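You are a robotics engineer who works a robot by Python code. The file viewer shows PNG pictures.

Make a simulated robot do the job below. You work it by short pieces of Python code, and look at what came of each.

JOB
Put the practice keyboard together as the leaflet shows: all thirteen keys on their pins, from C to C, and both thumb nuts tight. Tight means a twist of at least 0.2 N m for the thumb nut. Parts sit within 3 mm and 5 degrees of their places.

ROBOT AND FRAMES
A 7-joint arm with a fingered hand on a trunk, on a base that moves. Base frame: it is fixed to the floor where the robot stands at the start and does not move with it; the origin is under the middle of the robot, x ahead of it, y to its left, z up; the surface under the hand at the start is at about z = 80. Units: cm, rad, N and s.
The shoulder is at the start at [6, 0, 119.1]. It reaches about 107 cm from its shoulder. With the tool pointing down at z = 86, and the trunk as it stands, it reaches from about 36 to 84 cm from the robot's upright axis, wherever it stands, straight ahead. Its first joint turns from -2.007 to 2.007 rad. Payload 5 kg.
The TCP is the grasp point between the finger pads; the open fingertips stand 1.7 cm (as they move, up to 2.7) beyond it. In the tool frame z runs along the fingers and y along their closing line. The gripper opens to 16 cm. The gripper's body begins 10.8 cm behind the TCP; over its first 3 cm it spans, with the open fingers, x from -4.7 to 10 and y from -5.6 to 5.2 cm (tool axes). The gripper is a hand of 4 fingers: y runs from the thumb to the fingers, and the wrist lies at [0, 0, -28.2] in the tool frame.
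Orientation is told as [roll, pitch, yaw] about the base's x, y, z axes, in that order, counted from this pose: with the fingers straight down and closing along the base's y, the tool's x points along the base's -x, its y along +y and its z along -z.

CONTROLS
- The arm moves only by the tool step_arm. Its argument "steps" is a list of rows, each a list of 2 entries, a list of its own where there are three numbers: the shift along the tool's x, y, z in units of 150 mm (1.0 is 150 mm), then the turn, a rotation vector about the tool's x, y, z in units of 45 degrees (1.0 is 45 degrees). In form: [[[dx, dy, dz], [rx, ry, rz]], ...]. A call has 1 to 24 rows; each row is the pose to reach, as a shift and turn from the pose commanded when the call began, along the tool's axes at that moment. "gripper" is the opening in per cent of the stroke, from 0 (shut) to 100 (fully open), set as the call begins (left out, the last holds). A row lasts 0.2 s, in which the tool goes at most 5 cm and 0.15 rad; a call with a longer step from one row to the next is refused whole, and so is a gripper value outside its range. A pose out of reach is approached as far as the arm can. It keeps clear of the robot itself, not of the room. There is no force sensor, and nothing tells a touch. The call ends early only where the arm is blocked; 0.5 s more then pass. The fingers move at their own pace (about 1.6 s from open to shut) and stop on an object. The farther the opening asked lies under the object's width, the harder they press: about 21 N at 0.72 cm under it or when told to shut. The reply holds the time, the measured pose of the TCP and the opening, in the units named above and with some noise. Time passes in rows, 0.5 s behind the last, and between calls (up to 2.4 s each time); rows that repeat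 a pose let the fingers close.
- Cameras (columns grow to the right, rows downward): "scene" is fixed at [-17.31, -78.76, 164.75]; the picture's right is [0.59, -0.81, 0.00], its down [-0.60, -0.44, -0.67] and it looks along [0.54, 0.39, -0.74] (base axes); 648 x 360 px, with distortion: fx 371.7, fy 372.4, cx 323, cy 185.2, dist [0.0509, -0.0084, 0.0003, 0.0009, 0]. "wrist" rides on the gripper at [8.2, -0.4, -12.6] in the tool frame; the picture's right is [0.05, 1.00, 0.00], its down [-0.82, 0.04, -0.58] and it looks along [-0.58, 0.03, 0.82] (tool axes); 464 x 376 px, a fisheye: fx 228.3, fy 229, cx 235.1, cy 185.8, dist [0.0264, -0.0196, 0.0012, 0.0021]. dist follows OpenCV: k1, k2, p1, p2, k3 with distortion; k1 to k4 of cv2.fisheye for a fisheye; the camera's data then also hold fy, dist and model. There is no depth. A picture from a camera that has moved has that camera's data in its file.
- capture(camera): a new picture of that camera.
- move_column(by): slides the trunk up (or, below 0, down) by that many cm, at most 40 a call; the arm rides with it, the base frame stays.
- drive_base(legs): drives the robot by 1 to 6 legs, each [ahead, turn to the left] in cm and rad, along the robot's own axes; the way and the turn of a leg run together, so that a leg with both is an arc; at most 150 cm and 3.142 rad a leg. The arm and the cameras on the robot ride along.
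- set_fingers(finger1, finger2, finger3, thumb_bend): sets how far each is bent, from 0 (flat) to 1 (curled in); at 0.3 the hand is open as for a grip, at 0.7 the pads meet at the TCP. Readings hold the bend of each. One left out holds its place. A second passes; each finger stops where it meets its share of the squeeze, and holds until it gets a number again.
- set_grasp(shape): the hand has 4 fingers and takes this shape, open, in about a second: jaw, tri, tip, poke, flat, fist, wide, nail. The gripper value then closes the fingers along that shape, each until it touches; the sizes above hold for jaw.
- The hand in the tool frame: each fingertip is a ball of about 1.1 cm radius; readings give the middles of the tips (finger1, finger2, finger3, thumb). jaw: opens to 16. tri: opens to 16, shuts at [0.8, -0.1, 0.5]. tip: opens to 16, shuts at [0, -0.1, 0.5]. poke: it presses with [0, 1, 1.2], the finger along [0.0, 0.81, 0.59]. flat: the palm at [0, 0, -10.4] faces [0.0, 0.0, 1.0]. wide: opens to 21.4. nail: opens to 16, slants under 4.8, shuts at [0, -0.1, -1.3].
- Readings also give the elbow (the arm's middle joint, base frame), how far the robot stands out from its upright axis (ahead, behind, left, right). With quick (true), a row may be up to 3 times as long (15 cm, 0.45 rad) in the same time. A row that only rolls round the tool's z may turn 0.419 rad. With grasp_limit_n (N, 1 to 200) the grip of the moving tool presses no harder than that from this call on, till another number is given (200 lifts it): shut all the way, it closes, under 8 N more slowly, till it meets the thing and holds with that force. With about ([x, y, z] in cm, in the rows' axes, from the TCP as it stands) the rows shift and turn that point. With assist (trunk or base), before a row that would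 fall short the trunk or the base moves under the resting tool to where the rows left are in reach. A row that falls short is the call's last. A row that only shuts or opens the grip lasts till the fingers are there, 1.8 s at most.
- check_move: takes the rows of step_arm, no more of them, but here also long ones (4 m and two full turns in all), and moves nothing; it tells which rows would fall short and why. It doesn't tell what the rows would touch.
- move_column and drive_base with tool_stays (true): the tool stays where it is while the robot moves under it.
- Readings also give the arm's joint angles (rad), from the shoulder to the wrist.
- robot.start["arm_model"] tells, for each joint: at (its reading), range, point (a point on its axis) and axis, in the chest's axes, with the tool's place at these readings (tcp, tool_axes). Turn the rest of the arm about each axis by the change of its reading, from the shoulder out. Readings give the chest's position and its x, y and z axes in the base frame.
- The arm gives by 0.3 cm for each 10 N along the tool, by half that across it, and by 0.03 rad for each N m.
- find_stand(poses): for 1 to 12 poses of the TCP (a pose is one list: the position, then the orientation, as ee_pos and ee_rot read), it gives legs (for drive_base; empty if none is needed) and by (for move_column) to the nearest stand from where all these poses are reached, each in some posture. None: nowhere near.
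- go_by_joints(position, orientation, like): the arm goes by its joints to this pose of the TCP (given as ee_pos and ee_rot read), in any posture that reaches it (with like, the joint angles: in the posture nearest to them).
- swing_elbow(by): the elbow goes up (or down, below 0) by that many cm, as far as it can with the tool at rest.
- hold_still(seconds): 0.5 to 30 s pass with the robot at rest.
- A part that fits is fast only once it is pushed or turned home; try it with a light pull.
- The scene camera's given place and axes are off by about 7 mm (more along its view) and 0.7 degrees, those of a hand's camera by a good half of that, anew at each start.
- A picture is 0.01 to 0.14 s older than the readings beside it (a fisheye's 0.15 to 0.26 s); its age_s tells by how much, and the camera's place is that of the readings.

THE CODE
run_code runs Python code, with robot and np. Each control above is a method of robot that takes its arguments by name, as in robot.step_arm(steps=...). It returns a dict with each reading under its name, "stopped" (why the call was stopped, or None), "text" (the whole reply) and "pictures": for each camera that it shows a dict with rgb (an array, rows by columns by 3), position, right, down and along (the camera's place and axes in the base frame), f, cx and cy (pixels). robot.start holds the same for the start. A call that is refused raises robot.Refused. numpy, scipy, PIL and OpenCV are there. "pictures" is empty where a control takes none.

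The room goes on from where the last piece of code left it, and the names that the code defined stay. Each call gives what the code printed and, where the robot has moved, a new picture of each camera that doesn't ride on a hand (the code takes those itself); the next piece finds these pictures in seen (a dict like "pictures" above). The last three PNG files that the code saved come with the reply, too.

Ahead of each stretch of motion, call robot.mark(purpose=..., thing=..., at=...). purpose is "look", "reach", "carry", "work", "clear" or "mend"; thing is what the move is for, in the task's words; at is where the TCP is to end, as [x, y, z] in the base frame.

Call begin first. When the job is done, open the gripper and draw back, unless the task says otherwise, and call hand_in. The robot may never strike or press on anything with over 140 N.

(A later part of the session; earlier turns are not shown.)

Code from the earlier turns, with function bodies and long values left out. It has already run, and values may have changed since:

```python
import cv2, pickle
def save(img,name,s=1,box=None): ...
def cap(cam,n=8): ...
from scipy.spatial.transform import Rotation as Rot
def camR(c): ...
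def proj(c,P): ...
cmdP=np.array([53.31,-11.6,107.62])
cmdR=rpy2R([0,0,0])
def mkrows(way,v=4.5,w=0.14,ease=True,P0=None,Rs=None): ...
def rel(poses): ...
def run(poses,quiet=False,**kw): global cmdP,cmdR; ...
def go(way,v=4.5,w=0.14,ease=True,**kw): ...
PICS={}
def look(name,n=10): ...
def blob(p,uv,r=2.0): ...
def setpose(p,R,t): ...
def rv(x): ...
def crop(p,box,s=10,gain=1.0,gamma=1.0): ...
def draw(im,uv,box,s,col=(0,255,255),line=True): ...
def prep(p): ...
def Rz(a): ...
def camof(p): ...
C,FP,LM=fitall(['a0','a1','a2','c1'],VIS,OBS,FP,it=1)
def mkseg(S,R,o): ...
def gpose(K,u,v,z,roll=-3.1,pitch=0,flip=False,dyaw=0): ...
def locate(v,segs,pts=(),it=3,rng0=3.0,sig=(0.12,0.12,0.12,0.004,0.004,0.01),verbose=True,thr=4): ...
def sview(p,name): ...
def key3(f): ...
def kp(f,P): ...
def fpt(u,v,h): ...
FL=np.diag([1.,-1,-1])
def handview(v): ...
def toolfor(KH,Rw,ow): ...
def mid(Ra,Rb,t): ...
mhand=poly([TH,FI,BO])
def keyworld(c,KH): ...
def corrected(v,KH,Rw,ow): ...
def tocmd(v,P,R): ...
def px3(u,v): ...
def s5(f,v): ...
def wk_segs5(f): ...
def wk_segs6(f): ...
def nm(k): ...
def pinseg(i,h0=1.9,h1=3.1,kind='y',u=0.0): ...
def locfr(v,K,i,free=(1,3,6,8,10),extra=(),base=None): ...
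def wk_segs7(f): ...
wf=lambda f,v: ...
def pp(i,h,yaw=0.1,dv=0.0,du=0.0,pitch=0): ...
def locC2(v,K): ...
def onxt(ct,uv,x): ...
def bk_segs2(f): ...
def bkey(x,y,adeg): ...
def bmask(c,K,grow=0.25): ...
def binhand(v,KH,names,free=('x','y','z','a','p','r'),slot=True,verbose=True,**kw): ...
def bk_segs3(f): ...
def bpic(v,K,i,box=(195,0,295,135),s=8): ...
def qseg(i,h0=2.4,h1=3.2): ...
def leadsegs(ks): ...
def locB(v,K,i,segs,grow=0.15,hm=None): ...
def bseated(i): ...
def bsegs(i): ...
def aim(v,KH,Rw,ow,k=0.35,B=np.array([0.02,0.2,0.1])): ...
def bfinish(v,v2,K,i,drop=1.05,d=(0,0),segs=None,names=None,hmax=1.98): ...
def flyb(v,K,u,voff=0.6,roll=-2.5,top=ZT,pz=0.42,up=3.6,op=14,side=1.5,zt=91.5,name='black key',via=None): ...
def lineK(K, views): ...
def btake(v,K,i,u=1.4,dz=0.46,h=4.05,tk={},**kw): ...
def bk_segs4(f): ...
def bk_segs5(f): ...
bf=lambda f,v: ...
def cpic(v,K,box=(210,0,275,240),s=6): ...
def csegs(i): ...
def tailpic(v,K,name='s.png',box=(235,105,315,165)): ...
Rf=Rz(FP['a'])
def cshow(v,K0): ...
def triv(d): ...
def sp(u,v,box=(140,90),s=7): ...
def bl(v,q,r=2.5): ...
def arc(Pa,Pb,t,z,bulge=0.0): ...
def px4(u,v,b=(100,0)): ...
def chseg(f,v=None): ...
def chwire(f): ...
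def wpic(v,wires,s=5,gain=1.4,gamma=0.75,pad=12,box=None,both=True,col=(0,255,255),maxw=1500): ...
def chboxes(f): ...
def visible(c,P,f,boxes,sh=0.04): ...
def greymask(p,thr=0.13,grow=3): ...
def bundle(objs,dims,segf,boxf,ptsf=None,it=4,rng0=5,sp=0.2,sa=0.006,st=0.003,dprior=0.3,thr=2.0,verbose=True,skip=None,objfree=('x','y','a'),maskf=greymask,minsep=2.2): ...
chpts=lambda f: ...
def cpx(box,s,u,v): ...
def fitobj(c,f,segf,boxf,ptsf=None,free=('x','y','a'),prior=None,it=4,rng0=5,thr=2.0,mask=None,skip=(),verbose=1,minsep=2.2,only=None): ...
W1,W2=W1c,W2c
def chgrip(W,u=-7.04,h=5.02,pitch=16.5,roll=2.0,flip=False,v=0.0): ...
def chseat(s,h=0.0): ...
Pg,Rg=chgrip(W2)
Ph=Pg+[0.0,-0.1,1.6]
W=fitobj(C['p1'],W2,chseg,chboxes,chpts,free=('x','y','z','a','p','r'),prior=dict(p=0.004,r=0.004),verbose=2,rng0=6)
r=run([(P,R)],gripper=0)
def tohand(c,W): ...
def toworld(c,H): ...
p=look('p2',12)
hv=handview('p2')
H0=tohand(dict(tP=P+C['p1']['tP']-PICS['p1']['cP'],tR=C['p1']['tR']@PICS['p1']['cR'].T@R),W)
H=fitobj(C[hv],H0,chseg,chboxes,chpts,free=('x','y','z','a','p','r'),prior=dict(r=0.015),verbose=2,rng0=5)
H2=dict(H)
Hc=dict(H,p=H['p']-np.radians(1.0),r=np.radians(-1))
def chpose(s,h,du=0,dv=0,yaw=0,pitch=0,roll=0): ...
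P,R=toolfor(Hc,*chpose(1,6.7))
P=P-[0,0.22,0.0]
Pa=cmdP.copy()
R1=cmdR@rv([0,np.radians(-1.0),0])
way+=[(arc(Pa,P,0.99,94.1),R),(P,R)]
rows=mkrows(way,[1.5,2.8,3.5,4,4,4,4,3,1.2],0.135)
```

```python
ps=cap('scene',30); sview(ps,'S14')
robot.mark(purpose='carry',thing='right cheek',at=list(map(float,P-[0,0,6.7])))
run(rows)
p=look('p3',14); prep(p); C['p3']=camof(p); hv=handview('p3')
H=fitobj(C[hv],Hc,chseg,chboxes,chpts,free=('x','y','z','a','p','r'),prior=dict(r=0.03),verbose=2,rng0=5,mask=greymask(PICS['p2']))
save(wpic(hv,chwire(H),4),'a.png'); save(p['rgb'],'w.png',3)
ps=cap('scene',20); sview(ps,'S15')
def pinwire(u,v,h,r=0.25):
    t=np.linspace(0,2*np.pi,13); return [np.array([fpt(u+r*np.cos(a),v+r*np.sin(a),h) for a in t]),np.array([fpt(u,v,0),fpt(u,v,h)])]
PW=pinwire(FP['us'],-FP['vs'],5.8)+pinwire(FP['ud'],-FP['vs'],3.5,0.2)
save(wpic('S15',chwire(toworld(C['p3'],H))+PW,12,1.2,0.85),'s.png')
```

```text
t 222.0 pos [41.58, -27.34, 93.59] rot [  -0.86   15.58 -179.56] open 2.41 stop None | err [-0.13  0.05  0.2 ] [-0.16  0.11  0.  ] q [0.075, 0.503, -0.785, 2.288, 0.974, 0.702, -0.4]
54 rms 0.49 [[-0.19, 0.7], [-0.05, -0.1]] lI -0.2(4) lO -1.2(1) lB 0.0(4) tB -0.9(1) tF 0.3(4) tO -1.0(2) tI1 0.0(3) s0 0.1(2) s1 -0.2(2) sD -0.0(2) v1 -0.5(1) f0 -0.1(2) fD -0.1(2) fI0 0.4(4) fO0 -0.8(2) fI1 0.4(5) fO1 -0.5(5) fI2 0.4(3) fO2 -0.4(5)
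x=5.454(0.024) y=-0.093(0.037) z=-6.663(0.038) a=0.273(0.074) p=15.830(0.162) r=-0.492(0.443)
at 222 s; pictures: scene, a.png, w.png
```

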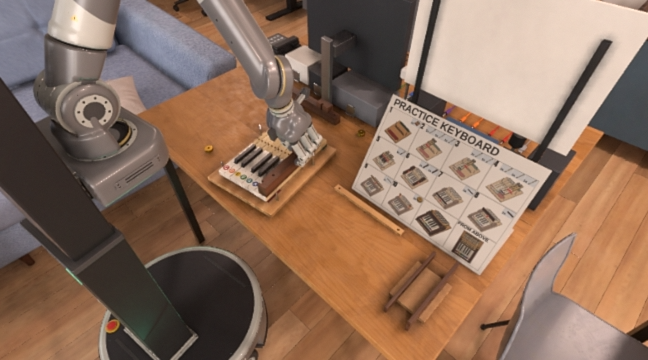

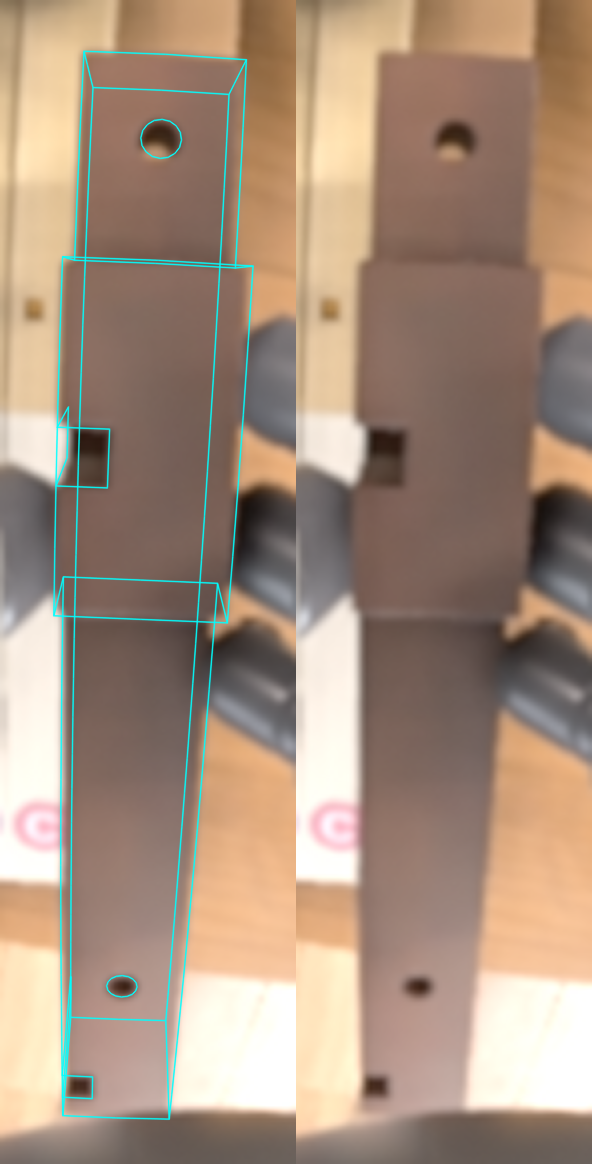

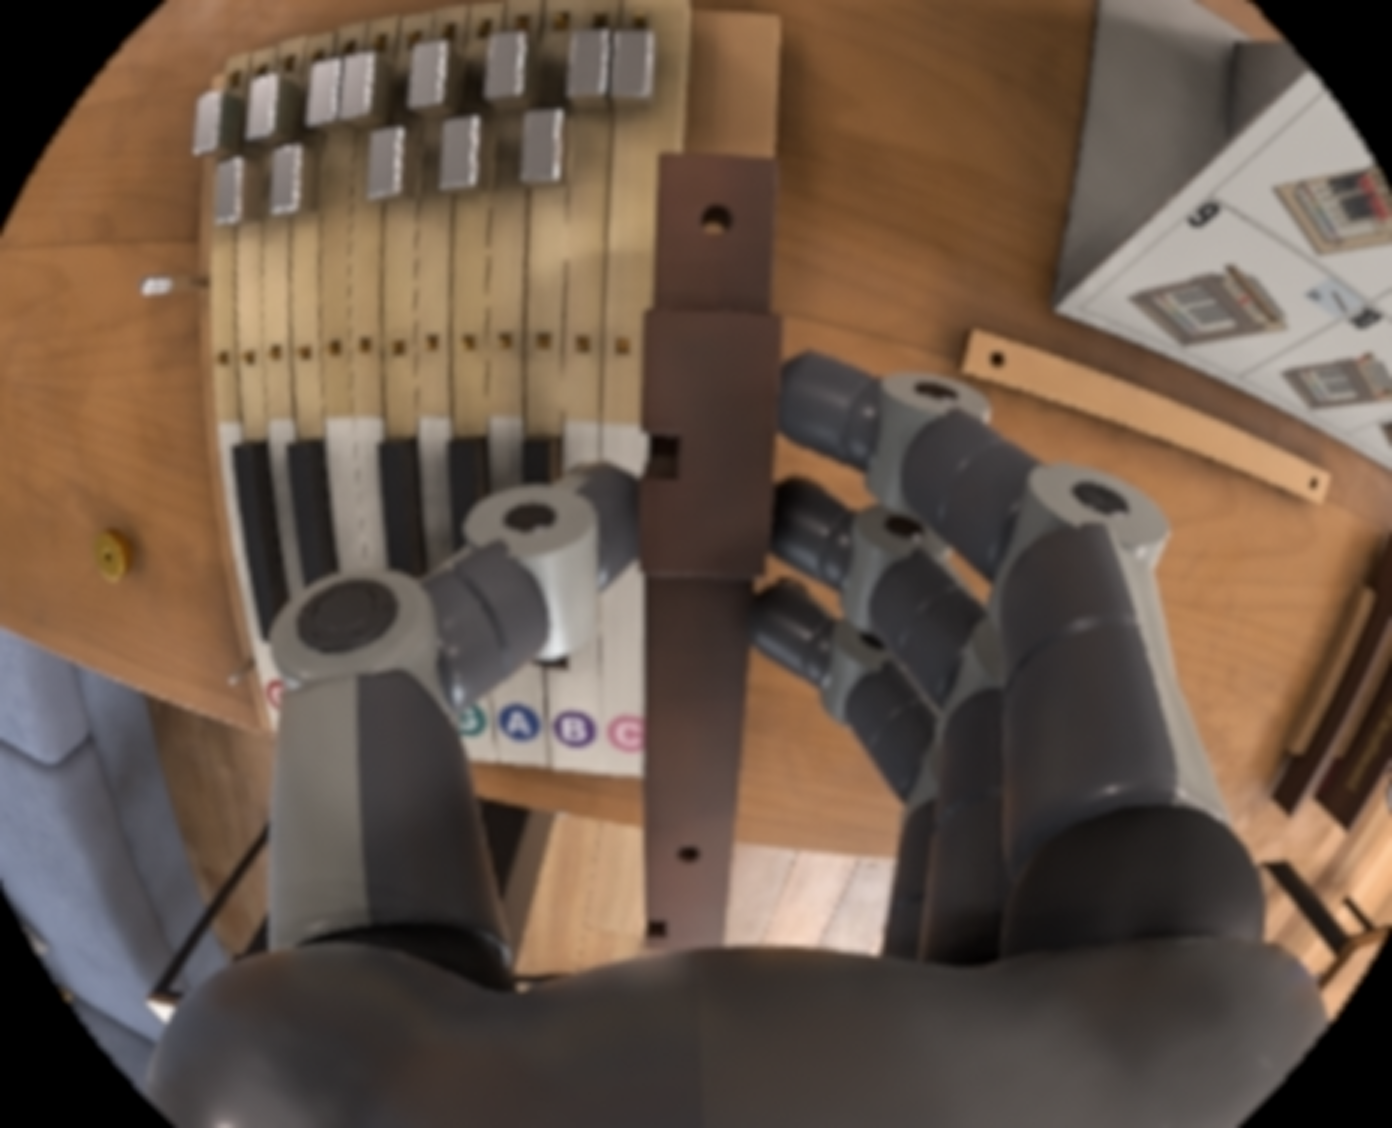

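```python
def lsegs(side=None):
    Rw=Rz(FP['a']); o=fpt(0,0,0); hw=FP['hw']
    S=[('bRb',[6.5,-hw,0],[13.2,-hw,0],'e',8),('bRm',[-9,-hw,0],[6,-hw,0],'e',10),('bRf',[-19.2,-hw,0],[-10,-hw,0],'e',8),('bLb',[6.5,hw,0],[13.2,hw,0],'e',8),('bLm',[-9,hw,0],[6,hw,0],'e',10),('bLf',[-19.2,hw,0],[-10,hw,0],'e',8),
       ('bBr',[FP['uB'],-12.4,0],[FP['uB'],-10.2,0],'e',4),('bBl',[FP['uB'],12.4,0],[FP['uB'],10.2,0],'e',4),('bF',[FP['uF'],-12,0],[FP['uF'],12,0],'e',14)]
    for j in range(12): vv=FP['v0']-(j+0.5)*FP['pitch']; S.append(('g%d'%j,[-2,vv,2.89],[3.5,vv,2.89],'r',5))
    return {n:v for n,v in mkseg(S,Rw,o).items()}
KB=[((-17.47,-9.42,1.1),(12.85,9.42,2.9)),((5.4,-5.6,2.9),(7.72,7.95,4.67)),((8.4,-8.3,2.9),(10.72,9.3,4.67)),((-11.83,-5.5,2.9),(-3.35,7.87,4.06))]
FO=dict(x=FP['x'],y=FP['y'],z=FP['z'],a=FP['a'])
def occl(c,P,extra=()):
    ok=visible(c,P,FO,KB,sh=0.06)
    for f,b in extra: ok&=visible(c,P,f,b,sh=-0.25)
    return ok
def locF(v,extra=lambda c:(),mask=None,more=(),rng0=3.0,verbose=True,sig=(0.25,0.25,0.25,0.004,0.004,0.01),holes=range(13),drop=(),out=None):
    p=PICS[v]; prep(p); c=camof(p); m=(greymask(p) if mask is None else mask); p['mask']=m.astype(np.uint8); ex=extra(c); segs=[]
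    for n,(P,T,k) in list(lsegs().items())+list(more):
        ok=occl(c,P,ex)&((P-c['position'])@c['along']>1)
        if ok.any() and n not in drop: segs.append((n,P[ok],T[ok],k))
    c=locate(v,segs,sig=sig,rng0=rng0,verbose=False if not verbose else False) if False else None
    import io,contextlib
    with contextlib.redirect_stdout(io.StringIO()): c=locate(v,segs,sig=sig,rng0=rng0)
    pts=[]
    for i in holes:
        X=fpt(0,FP['v0']-i*FP['pitch'],2.85); a=proj(c,X); ai=np.round(a).astype(int)
        if 5<a[0]<458 and 5<a[1]<310 and not m[ai[1],ai[0]] and occl(c,X[None],ex)[0]:
            r=1.3*np.linalg.norm(proj(c,X+0.3*c['right'])-a)+0.6; b=blob(p,a,r)
            if np.linalg.norm(b-a)<2: pts.append((X,b,0.6))
    c=locate(v,segs,pts,sig=sig,rng0=rng0,verbose=verbose); c['segs']=segs; return c
hm2=greymask(PICS['p2']); hm2[:,:100]&=False; 
hm=np.zeros((376,464),np.uint8)
cv2.fillPoly(hm,[(np.array([[640,455],[560,470],[455,510],[430,560],[330,560],[260,620],[262,950],[0,1128],[1392,1128],[1392,900],[1270,880],[1175,520],[1090,455],[1000,440],[990,390],[930,362],[880,365],[810,340],[770,370],[740,620],[760,650],[880,810],[870,950],[525,950],[480,720],[600,660],[640,570]])/3).astype(np.int32)],1); hmC=hm>0
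c=locF('p3',extra=lambda c:[(toworld(c,H),chboxes(H))],mask=hmC)
def chrep(c,H):
    Rw,ow=keyworld(c,H); s=H['s']; a=Rf.T@(ow-fpt(FP['us'],-s*FP['vs'],0)); b=Rf.T@(ow+Rw@[H['ud'],0,0]-fpt(FP['ud'],-s*FP['vs'],0))
    print('back hole-stud',np.round(a,3),'front hole-dowel',np.round(b,3),'rpy',np.round(np.degrees(Rot.from_matrix(Rf.T@Rw).as_rotvec()),2)); return a,b
chrep(c,H)
im=wpic('S15',chwire(toworld(C['p3'],H))+PW,12,1.2,0.85); print(im.shape); save(im,'s.png')
im=crop(c,(0,0,464,320),3)
for n,P,T,k in c['segs']: draw(im,proj(c,P),np.array([0,0]),3,line=False)
for w in PW+pinwire(FP['us'],FP['vs'],5.8)+pinwire(FP['ud'],FP['vs'],3.5,0.2): draw(im,proj(c,w),np.array([0,0]),3,(255,0,0))
save(im,'w.png')
```

```text
bRb 0.05/0.11(6) bLb -0.08/0.07(5) bLm -0.25/0.14(10) bLf -0.08/0.09(7) bBr 0.26/0.06(4) bBl 0.04/0.00(1) bF 0.00/0.32(4) g0 0.59/0.05(5) g1 0.24/0.16(5) g2 0.03/0.05(5) g3 -0.31/0.21(5) g4 0.43/0.23(5) g5 0.14/0.07(5) g6 0.02/0.15(5) g7 -0.07/0.07(5) g8 -0.02/0.23(4) g9 -0.10/0.04(5) g10 -0.24/0.18(3) g11 -0.10/0.02(5)
pts [[0.88, 0.41], [0.56, -0.2], [0.71, 0.95], [0.2, 0.01], [0.06, 1.26], [0.14, 0.08], [-0.32, 0.85], [0.03, 0.13]]
p3 true-cmd [0.069 0.243 0.069] [ 0.59 -0.15 -0.11] true-read [ 0.149  0.125 -0.078] [ 0.75 -0.26 -0.12] sd [0.043 0.018 0.034] [0.08 0.11 0.08]
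back hole-stud [0.128 0.133 7.013] front hole-dowel [0.113 0.07  7.003] rpy [ 1.01 -0.03  0.2 ]
(1056, 2064, 3)
at 222 s; pictures: w.png
```

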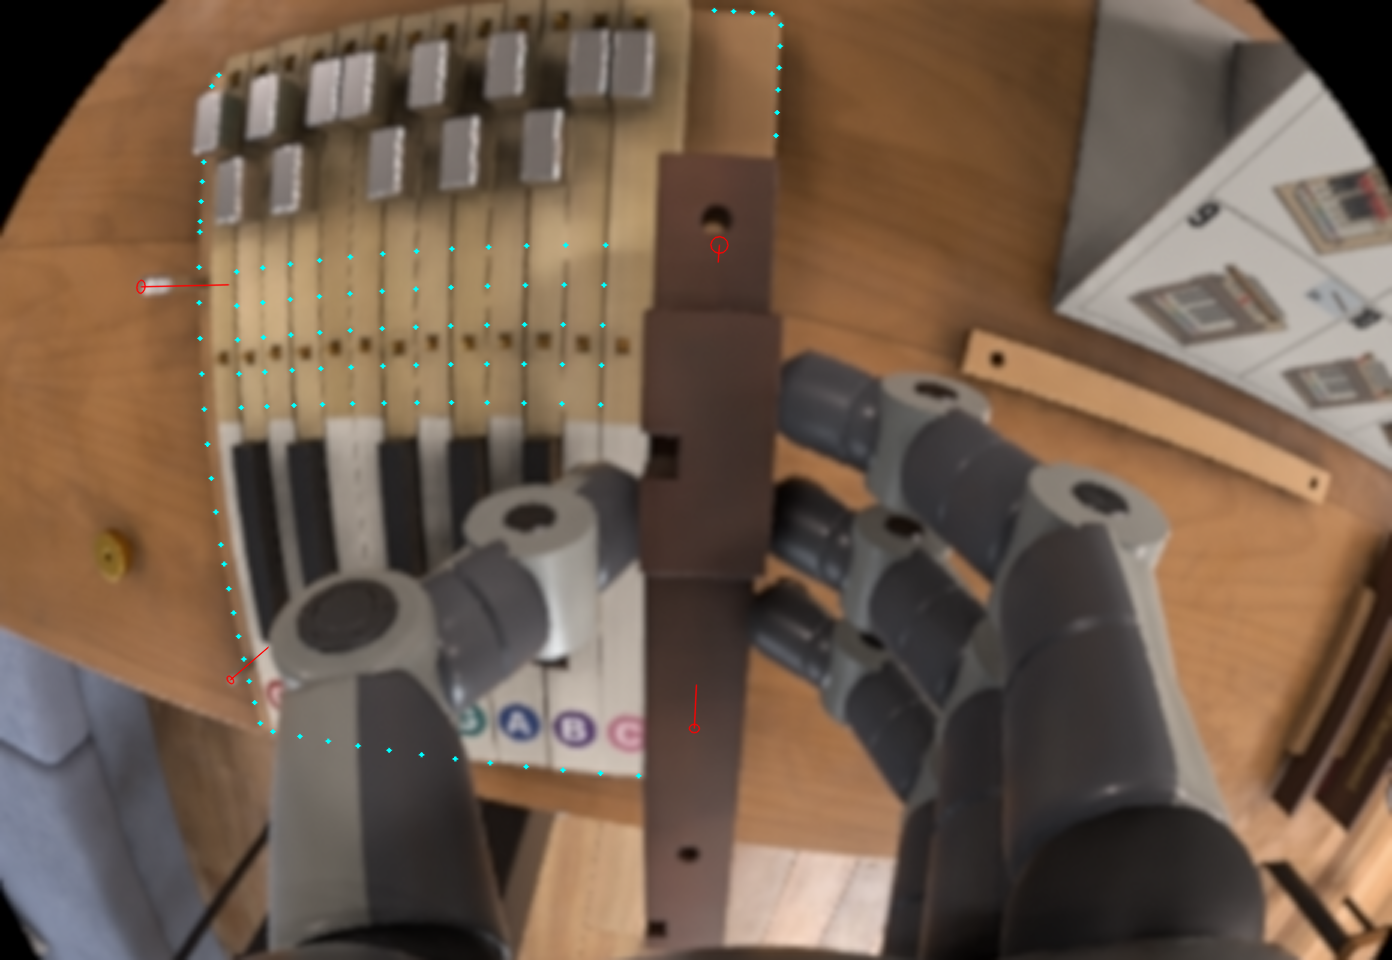

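```python
def best(X,n=6):
    L=[]
    for v,p in PICS.items():
        if 'cP' not in p: continue
        c=C.get(v) or camof(p); uv=proj(c,X); d=X-c['position']
        if d@c['along']>0 and 10<uv[0]<454 and 10<uv[1]<300 and np.hypot(uv[0]-235,uv[1]-186)<240 and not (hmC|mhand.astype(bool))[int(uv[1]),int(uv[0])]: L.append((np.linalg.norm(d),v,uv))
    return sorted(L,key=lambda a:a[0])[:n]
rowsim=[]
for nm,u,vv,h,r in (('sR',FP['us'],-FP['vs'],5.7,.25),('sL',FP['us'],FP['vs'],5.7,.25),('dR',FP['ud'],-FP['vs'],3.5,.2),('dL',FP['ud'],FP['vs'],3.5,.2)):
    ims=[]
    B=best(fpt(u,vv,h),24)[::4]
    for d,v,uv in B:
        c=C.get(v) or camof(PICS[v]); b=np.round(np.r_[uv-14,uv+14]).astype(int); b=np.clip(b,0,None); b[2:]=b[:2]+28; im=crop(c,b,10,1.1,0.85)
        if im.shape[:2]!=(280,280): im=cv2.copyMakeBorder(im,0,280-im.shape[0],0,280-im.shape[1],0)
        draw(im,proj(c,fpt(u,vv,h)),b,10,(255,0,0),line=False); draw(im,proj(c,fpt(u,vv,h-2)),b,10,(0,255,0),line=False); cv2.putText(im,'%s %s %.0f'%(nm,v,d),(3,15),0,0.5,(0,255,255),1); ims.append(im)
    while len(ims)<6: ims.append(np.zeros_like(ims[0]))
    rowsim.append(np.hstack(ims))
save(np.vstack(rowsim),'a.png')
save(wpic('S15',chwire(toworld(C['p3'],H))+PW,9,1.2,0.85),'s.png')
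```

```text
at 222 s; pictures: a.png, s.png
```

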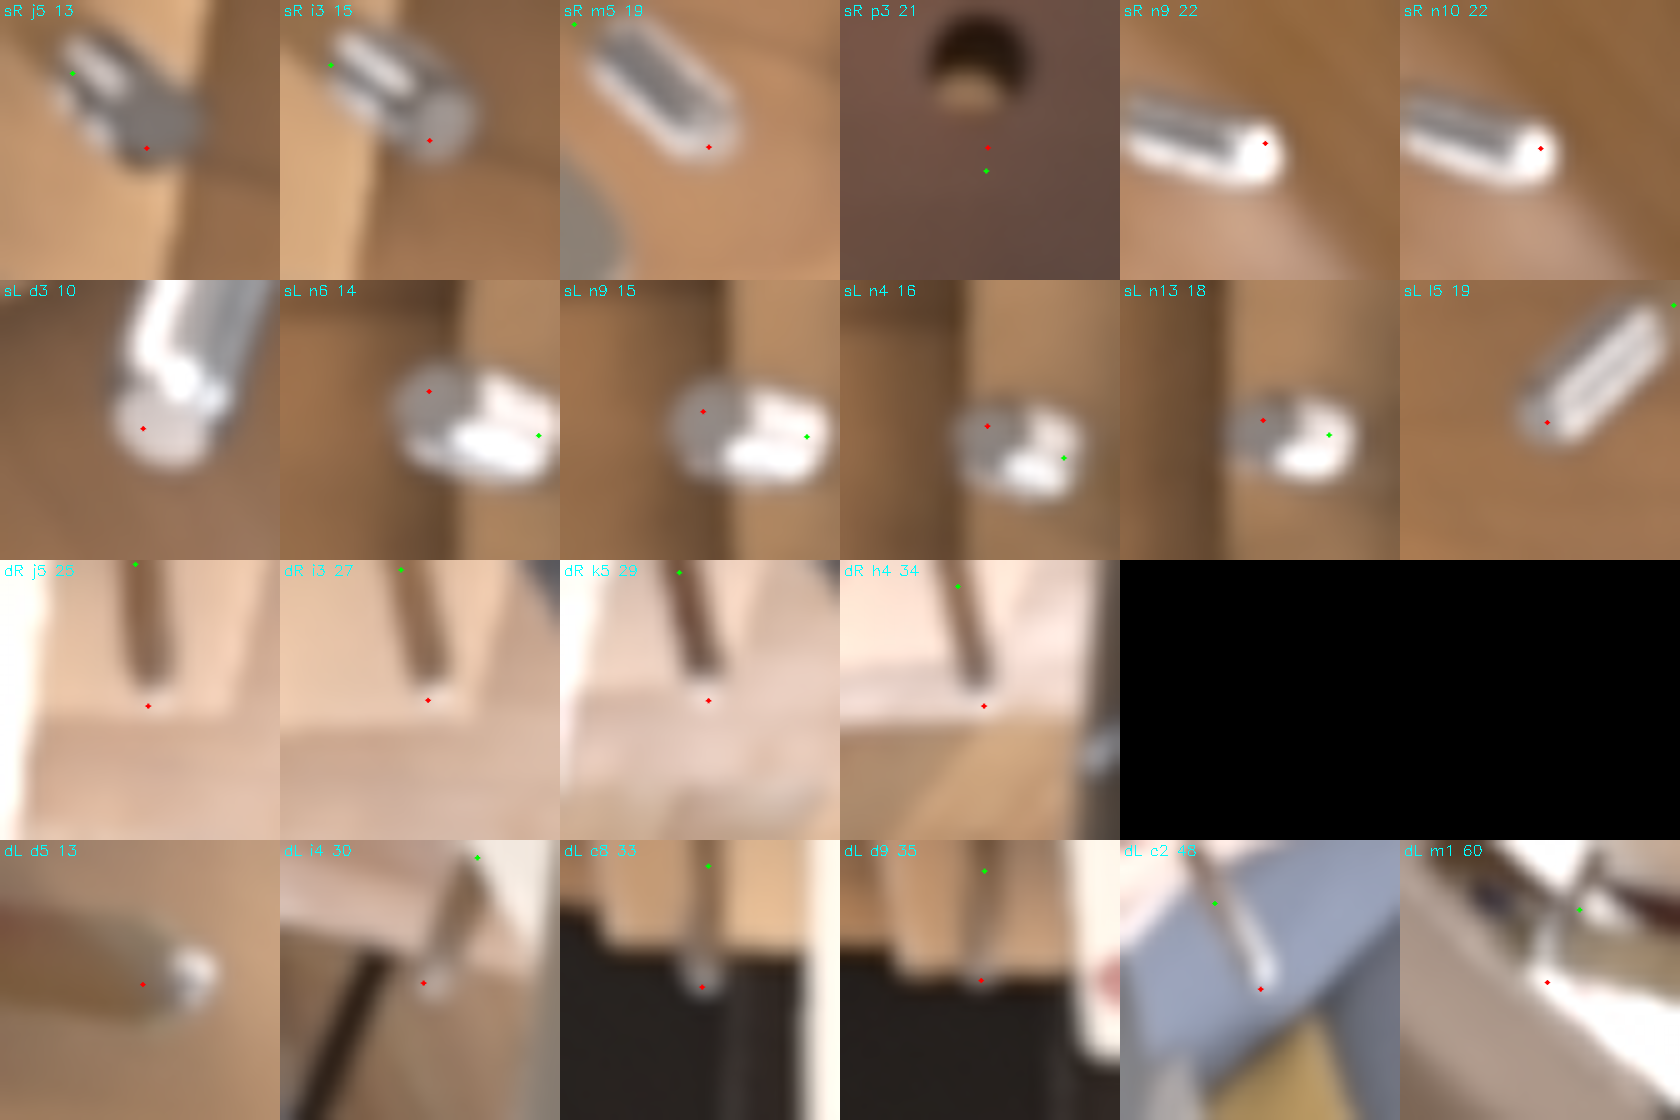

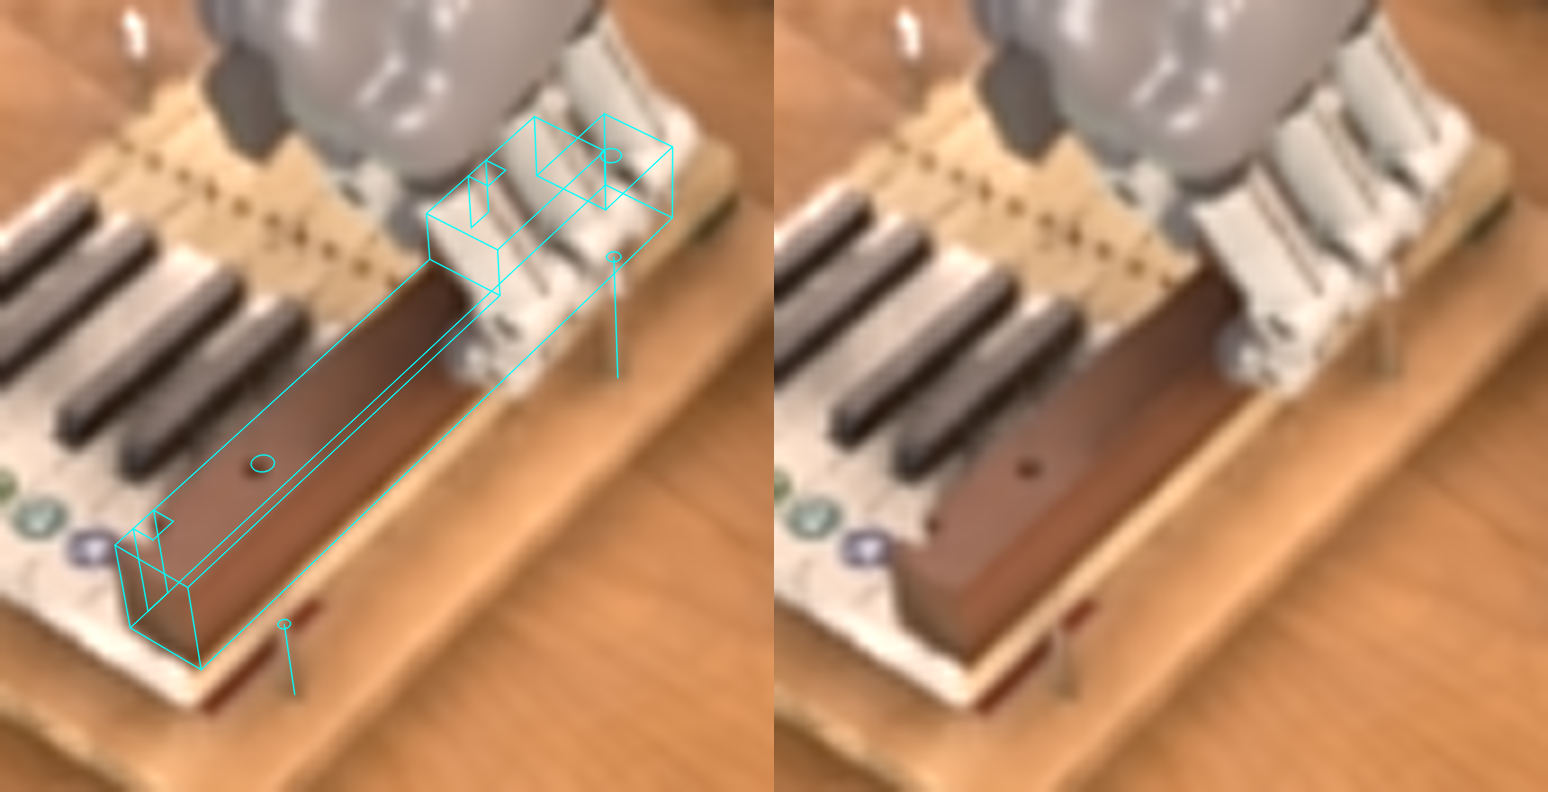

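```python
def studseg(s,h0=4.3,h1=5.4,kind='b'): return ('s%+d'%s,(np.array([fpt(FP['us'],-s*FP['vs'],h) for h in np.linspace(h0,h1,4)]),np.tile([0,0,1.],(4,1)),kind))
c2r=('c2r',mkseg([('x',[6.5,-9.40,2.85],[12.3,-9.40,2.85],'e',6)],Rf,fpt(0,0,0))['x'])
for drop,holes in ((('bF',),range(13)),(('bF','g0','g1','g2','g3','g4'),range(5,13)),(('bF','g0','g1','g2','g3','g4','bLb','bLm','bLf','bBl'),range(5,13))):
    c=locF('p3',extra=lambda c:[(toworld(c,H),chboxes(H))],mask=hmC,drop=drop,holes=holes,more=[c2r]); chrep(c,H)
rowsim=[]
for v in ('o6','n13','m7','l8','k6','j6'):
    c=locF(v,mask=mhand.astype(bool)|hmC,drop=['bF']+['g%d'%j for j in range(12) if (v=='j6' and j not in (4,11)) or (v=='k6' and j not in (4,9,10,11)) or (v=='l8' and j not in (4,7,8,9,10,11)) or (v=='m7' and j<4) or (v=='n13' and j<2)],holes=[i for i in range(13) if i not in (1,3,6,8,10)],out=None,verbose=False)
    ims=[]
    for s in (-1,1):
        X=fpt(FP['us'],-s*FP['vs'],5.65); uv=proj(c,X); b=np.round(np.r_[uv-14,uv+14]).astype(int); b=np.clip(b,0,None); b[2:]=b[:2]+28; im=crop(c,b,10,1.1,0.85)
        if im.shape[:2]!=(280,280): im=cv2.copyMakeBorder(im,0,280-im.shape[0],0,280-im.shape[1],0) if im.size else np.zeros((280,280,3),np.uint8)
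        for w in pinwire(FP['us'],-s*FP['vs'],5.65): draw(im,proj(c,w),b,10,(255,0,0))
        cv2.putText(im,v,(3,15),0,0.5,(0,255,255),1); ims.append(im)
    rowsim.append(np.vstack(ims))
save(np.hstack(rowsim),'a.png')
```

```text
bRb 0.23/0.14(6) bLb -0.10/0.07(5) bLm -0.27/0.13(10) bLf -0.11/0.08(7) bBr 0.20/0.05(4) bBl -0.21/0.00(1) g0 0.60/0.05(5) g1 0.25/0.16(5) g2 0.05/0.06(5) g3 -0.29/0.22(5) g4 0.45/0.23(5) g5 0.17/0.08(5) g6 0.06/0.15(5) g7 -0.04/0.09(5) g8 0.03/0.24(4) g9 -0.06/0.06(5) g10 -0.20/0.17(3) g11 -0.06/0.03(5) c2r -0.68/0.17(5)
pts [[0.88, 0.28], [0.56, -0.31], [0.72, 0.86], [0.22, -0.06], [0.08, 1.21], [0.16, 0.07], [-0.3, 0.97], [0.05, 0.27]]
p3 true-cmd [0.109 0.244 0.089] [ 0.55 -0.03 -0.  ] true-read [ 0.189  0.126 -0.059] [ 0.71 -0.14 -0.01] sd [0.046 0.018 0.051] [0.1  0.15 0.09]
back hole-stud [0.158 0.143 7.018] front hole-dowel [0.142 0.047 7.045] rpy [0.97 0.09 0.31]
 bRb 0.13/0.16(6) bLb 0.06/0.09(5) bLm -0.13/0.10(10) bLf -0.05/0.06(7) bBr 0.15/0.06(4) bBl -0.45/0.00(1) g5 0.35/0.09(5) g6 0.18/0.17(5) g7 0.08/0.11(5) g8 0.13/0.26(4) g9 0.00/0.08(5) g10 -0.19/0.16(3) g11 -0.09/0.05(5) c2r -0.65/0.19(5)
pts [[0.49, 1.07], [0.31, -0.39], [0.34, 1.25], [-0.26, 1.13], [-0.3, 0.58], [0.0, -0.1]]
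p3 true-cmd [0.088 0.234 0.186] [0.46 0.02 0.09] true-read [0.169 0.116 0.039] [ 0.62 -0.09  0.08] sd [0.044 0.018 0.065] [0.11 0.15 0.11]
back hole-stud [0.132 0.137 7.108] front hole-dowel [0.117 0.013 7.152] rpy [0.88 0.14 0.4 ]
 bRb 0.03/0.19(6) bBr 0.13/0.10(4) g5 0.08/0.12(5) g6 -0.03/0.22(5) g7 -0.02/0.17(5) g8 0.11/0.29(5) g9 0.08/0.13(5) g10 -0.10/0.13(3) g11 0.05/0.13(5) c2r -0.25/0.24(5)
pts [[0.13, 0.28], [0.05, -1.17], [0.18, 0.49], [-0.33, 0.39], [-0.34, 0.91], [0.2, 0.94], [-0.2, -0.07], [0.12, -0.72]]
p3 true-cmd [0.022 0.357 0.264] [-0.34 -0.05  0.27] true-read [0.103 0.238 0.117] [-0.18 -0.16  0.27] sd [0.062 0.04  0.071] [0.22 0.25 0.11]
back hole-stud [0.073 0.213 7.194] front hole-dowel [0.059 0.033 7.219] rpy [0.08 0.08 0.58]
o6 true-cmd [-0.071  0.348 -0.131] [-0.1  -0.35 -0.3 ] true-read [-0.028  0.274 -0.096] [-0.25 -0.12 -0.21] sd [0.036 0.02  0.028] [0.08 0.15 0.09]
n13 true-cmd [0.145 0.391 0.046] [ 0.06 -0.33 -0.2 ] true-read [ 0.035  0.296 -0.174] [-0.12 -0.09 -0.17] sd [0.034 0.018 0.025] [0.08 0.16 0.09]
m7 true-cmd [0.169 0.317 0.008] [ 0.22 -0.18 -0.36] true-read [ 0.043  0.207 -0.097] [ 0.25 -0.16 -0.12] sd [0.036 0.021 0.022] [0.09 0.17 0.06]
l8 true-cmd [-0.054  0.234 -0.029] [ 0.31 -0.26 -0.17] true-read [-0.029  0.229  0.009] [ 0.39 -0.29 -0.16] sd [0.035 0.02  0.024] [0.09 0.17 0.06]
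k6 true-cmd [0.048 0.136 0.23 ] [ 0.77 -0.   -0.09] true-read [ 0.019  0.075 -0.061] [ 0.51 -0.   -0.24] sd [0.02  0.014 0.016] [0.08 0.1  0.06]
j6 true-cmd [-0.059  0.122 -0.159] [ 0.37 -0.18  0.09] true-read [-0.077  0.099 -0.092] [ 0.67 -0.09 -0.1 ] sd [0.036 0.022 0.031] [0.1  0.12 0.07]
at 222 s; pictures: a.png
```

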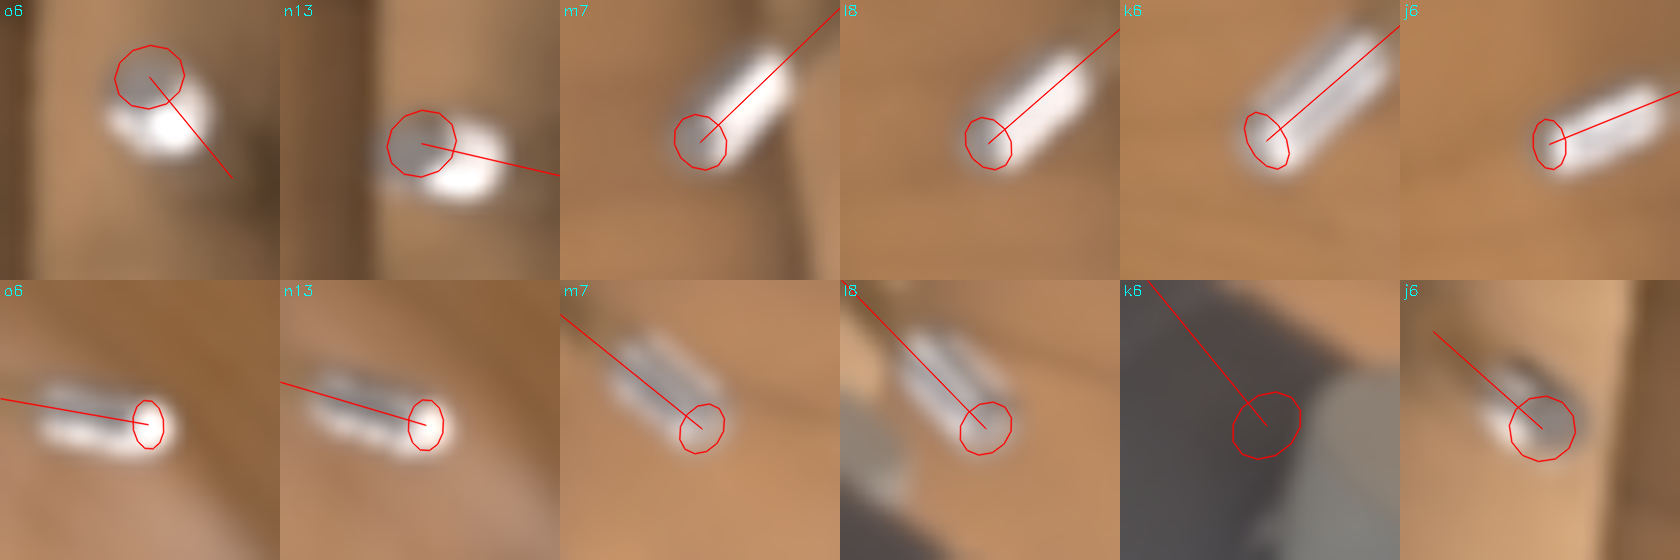

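```python
SO={1:np.array([0.06,-0.03]),-1:np.array([-0.08,0.03])}
def chloc(v,H,mask=hmC,sr=0.0025):
    s=H['s']; far=['g0','g1','g2','g3','g4','bLb','bLf','bBl'] if s>0 else ['g7','g8','g9','g10','g11','bRb','bRf','bBr']
    c=locF(v,extra=lambda c:[(toworld(c,H),chboxes(H))],mask=mask,drop=['bF']+far,holes=range(5,13) if s>0 else range(8),sig=(0.25,0.25,0.15,0.001,0.002,0.01)); return chrep(c,H)
chloc('p3',H)
Pt,Rt=corrected('p3',H,*chpose(1,6.08,du=0.06,dv=-0.03))
print(Pt-cmdP,np.degrees(Rot.from_matrix(Rt@cmdR.T).as_rotvec()))
go([(Pt,Rt)],v=0.4)
def chlook(v,H,m2='p2',**kw):
    p=look(v,14); prep(p); C[v]=camof(p); hv=handview(v)
    H=fitobj(C[hv],H,chseg,chboxes,chpts,free=('x','y','z','a','p','r'),prior=dict(r=0.02),verbose=1,rng0=3,mask=greymask(PICS[m2]),skip=('h0',))
    chloc(v,H,**kw); Ww=toworld(C[v],H); s=H['s']
    PW=pinwire(FP['us']+SO[s][0],-s*FP['vs']+SO[s][1],5.65,0.3)+pinwire(FP['ud'],-s*FP['vs'],3.5,0.2)
    save(wpic(v,chwire(Ww)+PW,4),'a.png')
    ps=cap('scene',16); sview(ps,'S15'); save(wpic('S15',chwire(Ww)+PW,9,1.2,0.85),'s.png'); return H
H=chlook('p4',H)
```

```text
bRb -0.10/0.18(6) bLm -0.24/0.08(10) bBr 0.14/0.07(4) g5 0.41/0.09(5) g6 0.21/0.19(5) g7 0.10/0.13(5) g8 0.15/0.28(4) g9 0.01/0.09(5) g10 -0.24/0.15(3) g11 -0.16/0.08(5)
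pts [[0.54, 0.52], [0.35, -0.93], [0.37, 0.72], [-0.24, 0.61], [0.11, 1.14], [-0.36, 0.11], [-0.1, -0.56]]
p3 true-cmd [0.064 0.24  0.3  ] [0.23 0.11 0.18] true-read [0.144 0.122 0.153] [ 0.39 -0.    0.18] sd [0.036 0.023 0.058] [0.12 0.11 0.12]
back hole-stud [0.1   0.135 7.212] front hole-dowel [ 0.085 -0.018  7.283] rpy [0.66 0.23 0.49]
[-0.05979451 -0.04827933 -1.16101628] [-0.65337345 -0.24122148 -0.49477384]
t 223.2 pos [41.63, -27.41, 92.43] rot [ -0.34  16.04 179.91] open 2.41 stop None | err [-0.02  0.03  0.2 ] [-0.   -0.11 -0.17] q [0.103, 0.524, -0.75, 2.299, 1.056, 0.67, -0.454]
58 rms 0.56 [[-0.06, -0.14]] 
x=5.447(0.026) y=-0.051(0.038) z=-6.670(0.039) a=0.322(0.077) p=15.858(0.159) r=-0.153(0.443)
 bRb -0.09/0.17(5) bLm -0.40/0.35(10) bBr - g5 0.38/0.05(5) g6 0.20/0.02(5) g7 0.13/0.04(5) g8 -0.16/0.15(5) g9 -0.02/0.06(5) g10 -0.18/0.18(5) g11 0.02/0.14(5)
pts [[0.6, 0.43], [0.25, -0.99], [0.28, 0.55], [0.1, 0.02], [0.3, 0.66], [-0.59, 0.52], [-1.01, -0.85], [-0.04, -1.59]]
p4 true-cmd [-0.074  0.156 -0.035] [ 0.58 -0.   -0.19] true-read [-0.104  0.109 -0.161] [ 0.58  0.1  -0.02] sd [0.05  0.021 0.074] [0.15 0.17 0.15]
back hole-stud [-0.074 -0.088  5.75 ] front hole-dowel [-0.089  0.013  5.724] rpy [ 0.67 -0.09 -0.33]
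at 223 s; pictures: scene, a.png, s.png
```

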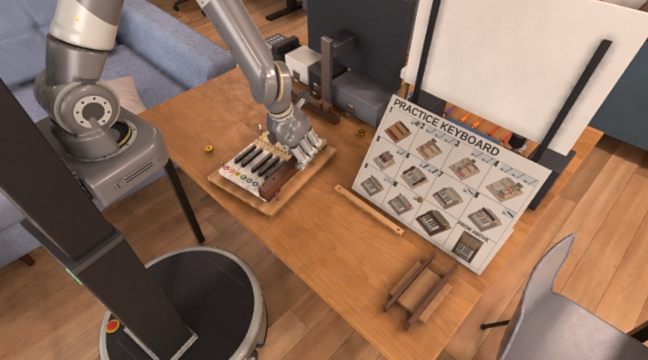

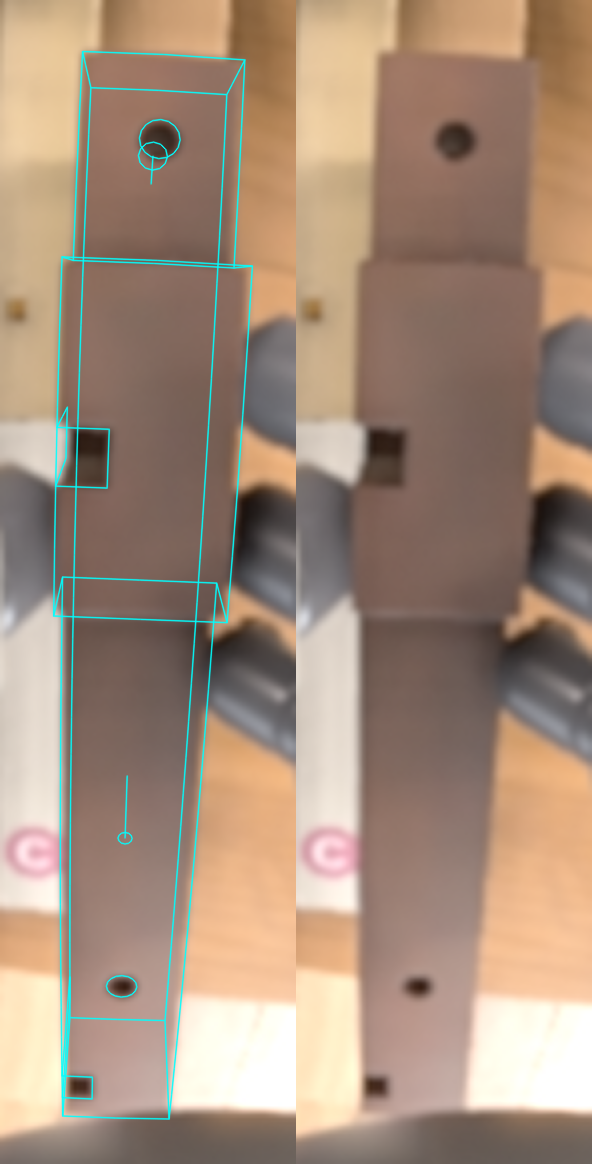

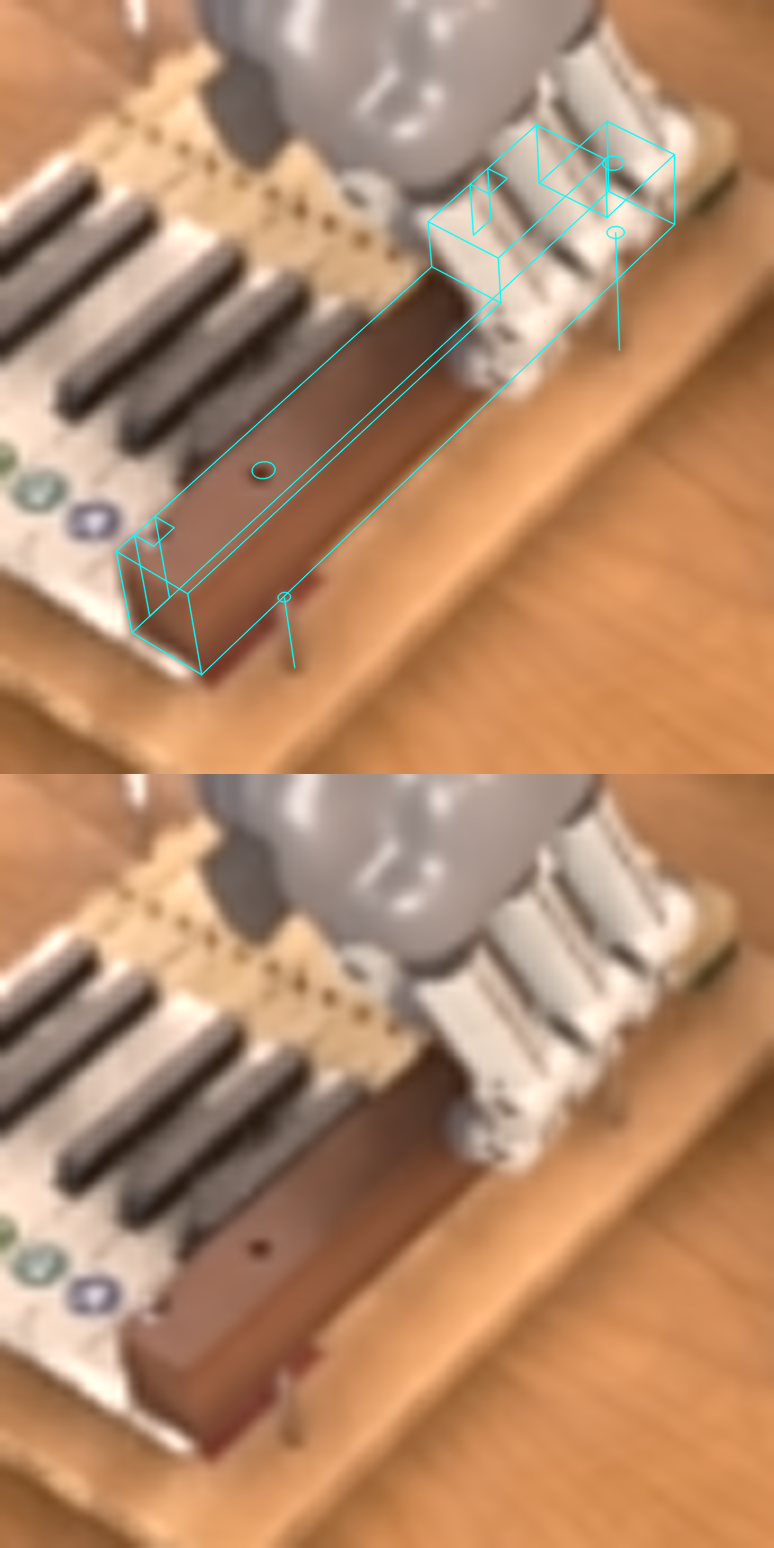

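```python
def holepic(v,H,u=0,hh=None,r=0.34,s=30,n=9,gain=1.6,extra=()):
    hv=v+'h'; hh=H['hl'] if hh is None else hh; uv=proj(C[hv],kp(H,[u,0,hh])); b=np.round(np.r_[uv-n,uv+n]).astype(int); im=crop(PICS[v],b,s,gain,0.8); im2=im.copy(); t=np.linspace(0,2*np.pi,33)
    for z,col in ((hh,(0,255,255)),(0,(255,0,255))): draw(im,proj(C[hv],kp(H,np.c_[u+r*np.cos(t),r*np.sin(t),np.full(33,z)])),b,s,col)
    for w in extra: draw(im,proj(C[v],w),b,s,(255,255,0))
    return np.vstack([im,im2])
p=look('p4b',40); prep(p); handview('p4b'); C['p4b']=setpose(p,camR(C['p4']),C['p4']['position']); 
save(np.hstack([holepic('p2',H2),holepic('p3',H),holepic('p4b',H,extra=pinwire(FP['us']+.06,-FP['vs']-.03,5.65,0.28))]),'a.png'); save(p['rgb'],'w.png',3)
```

```text
at 223 s; pictures: a.png, w.png
```

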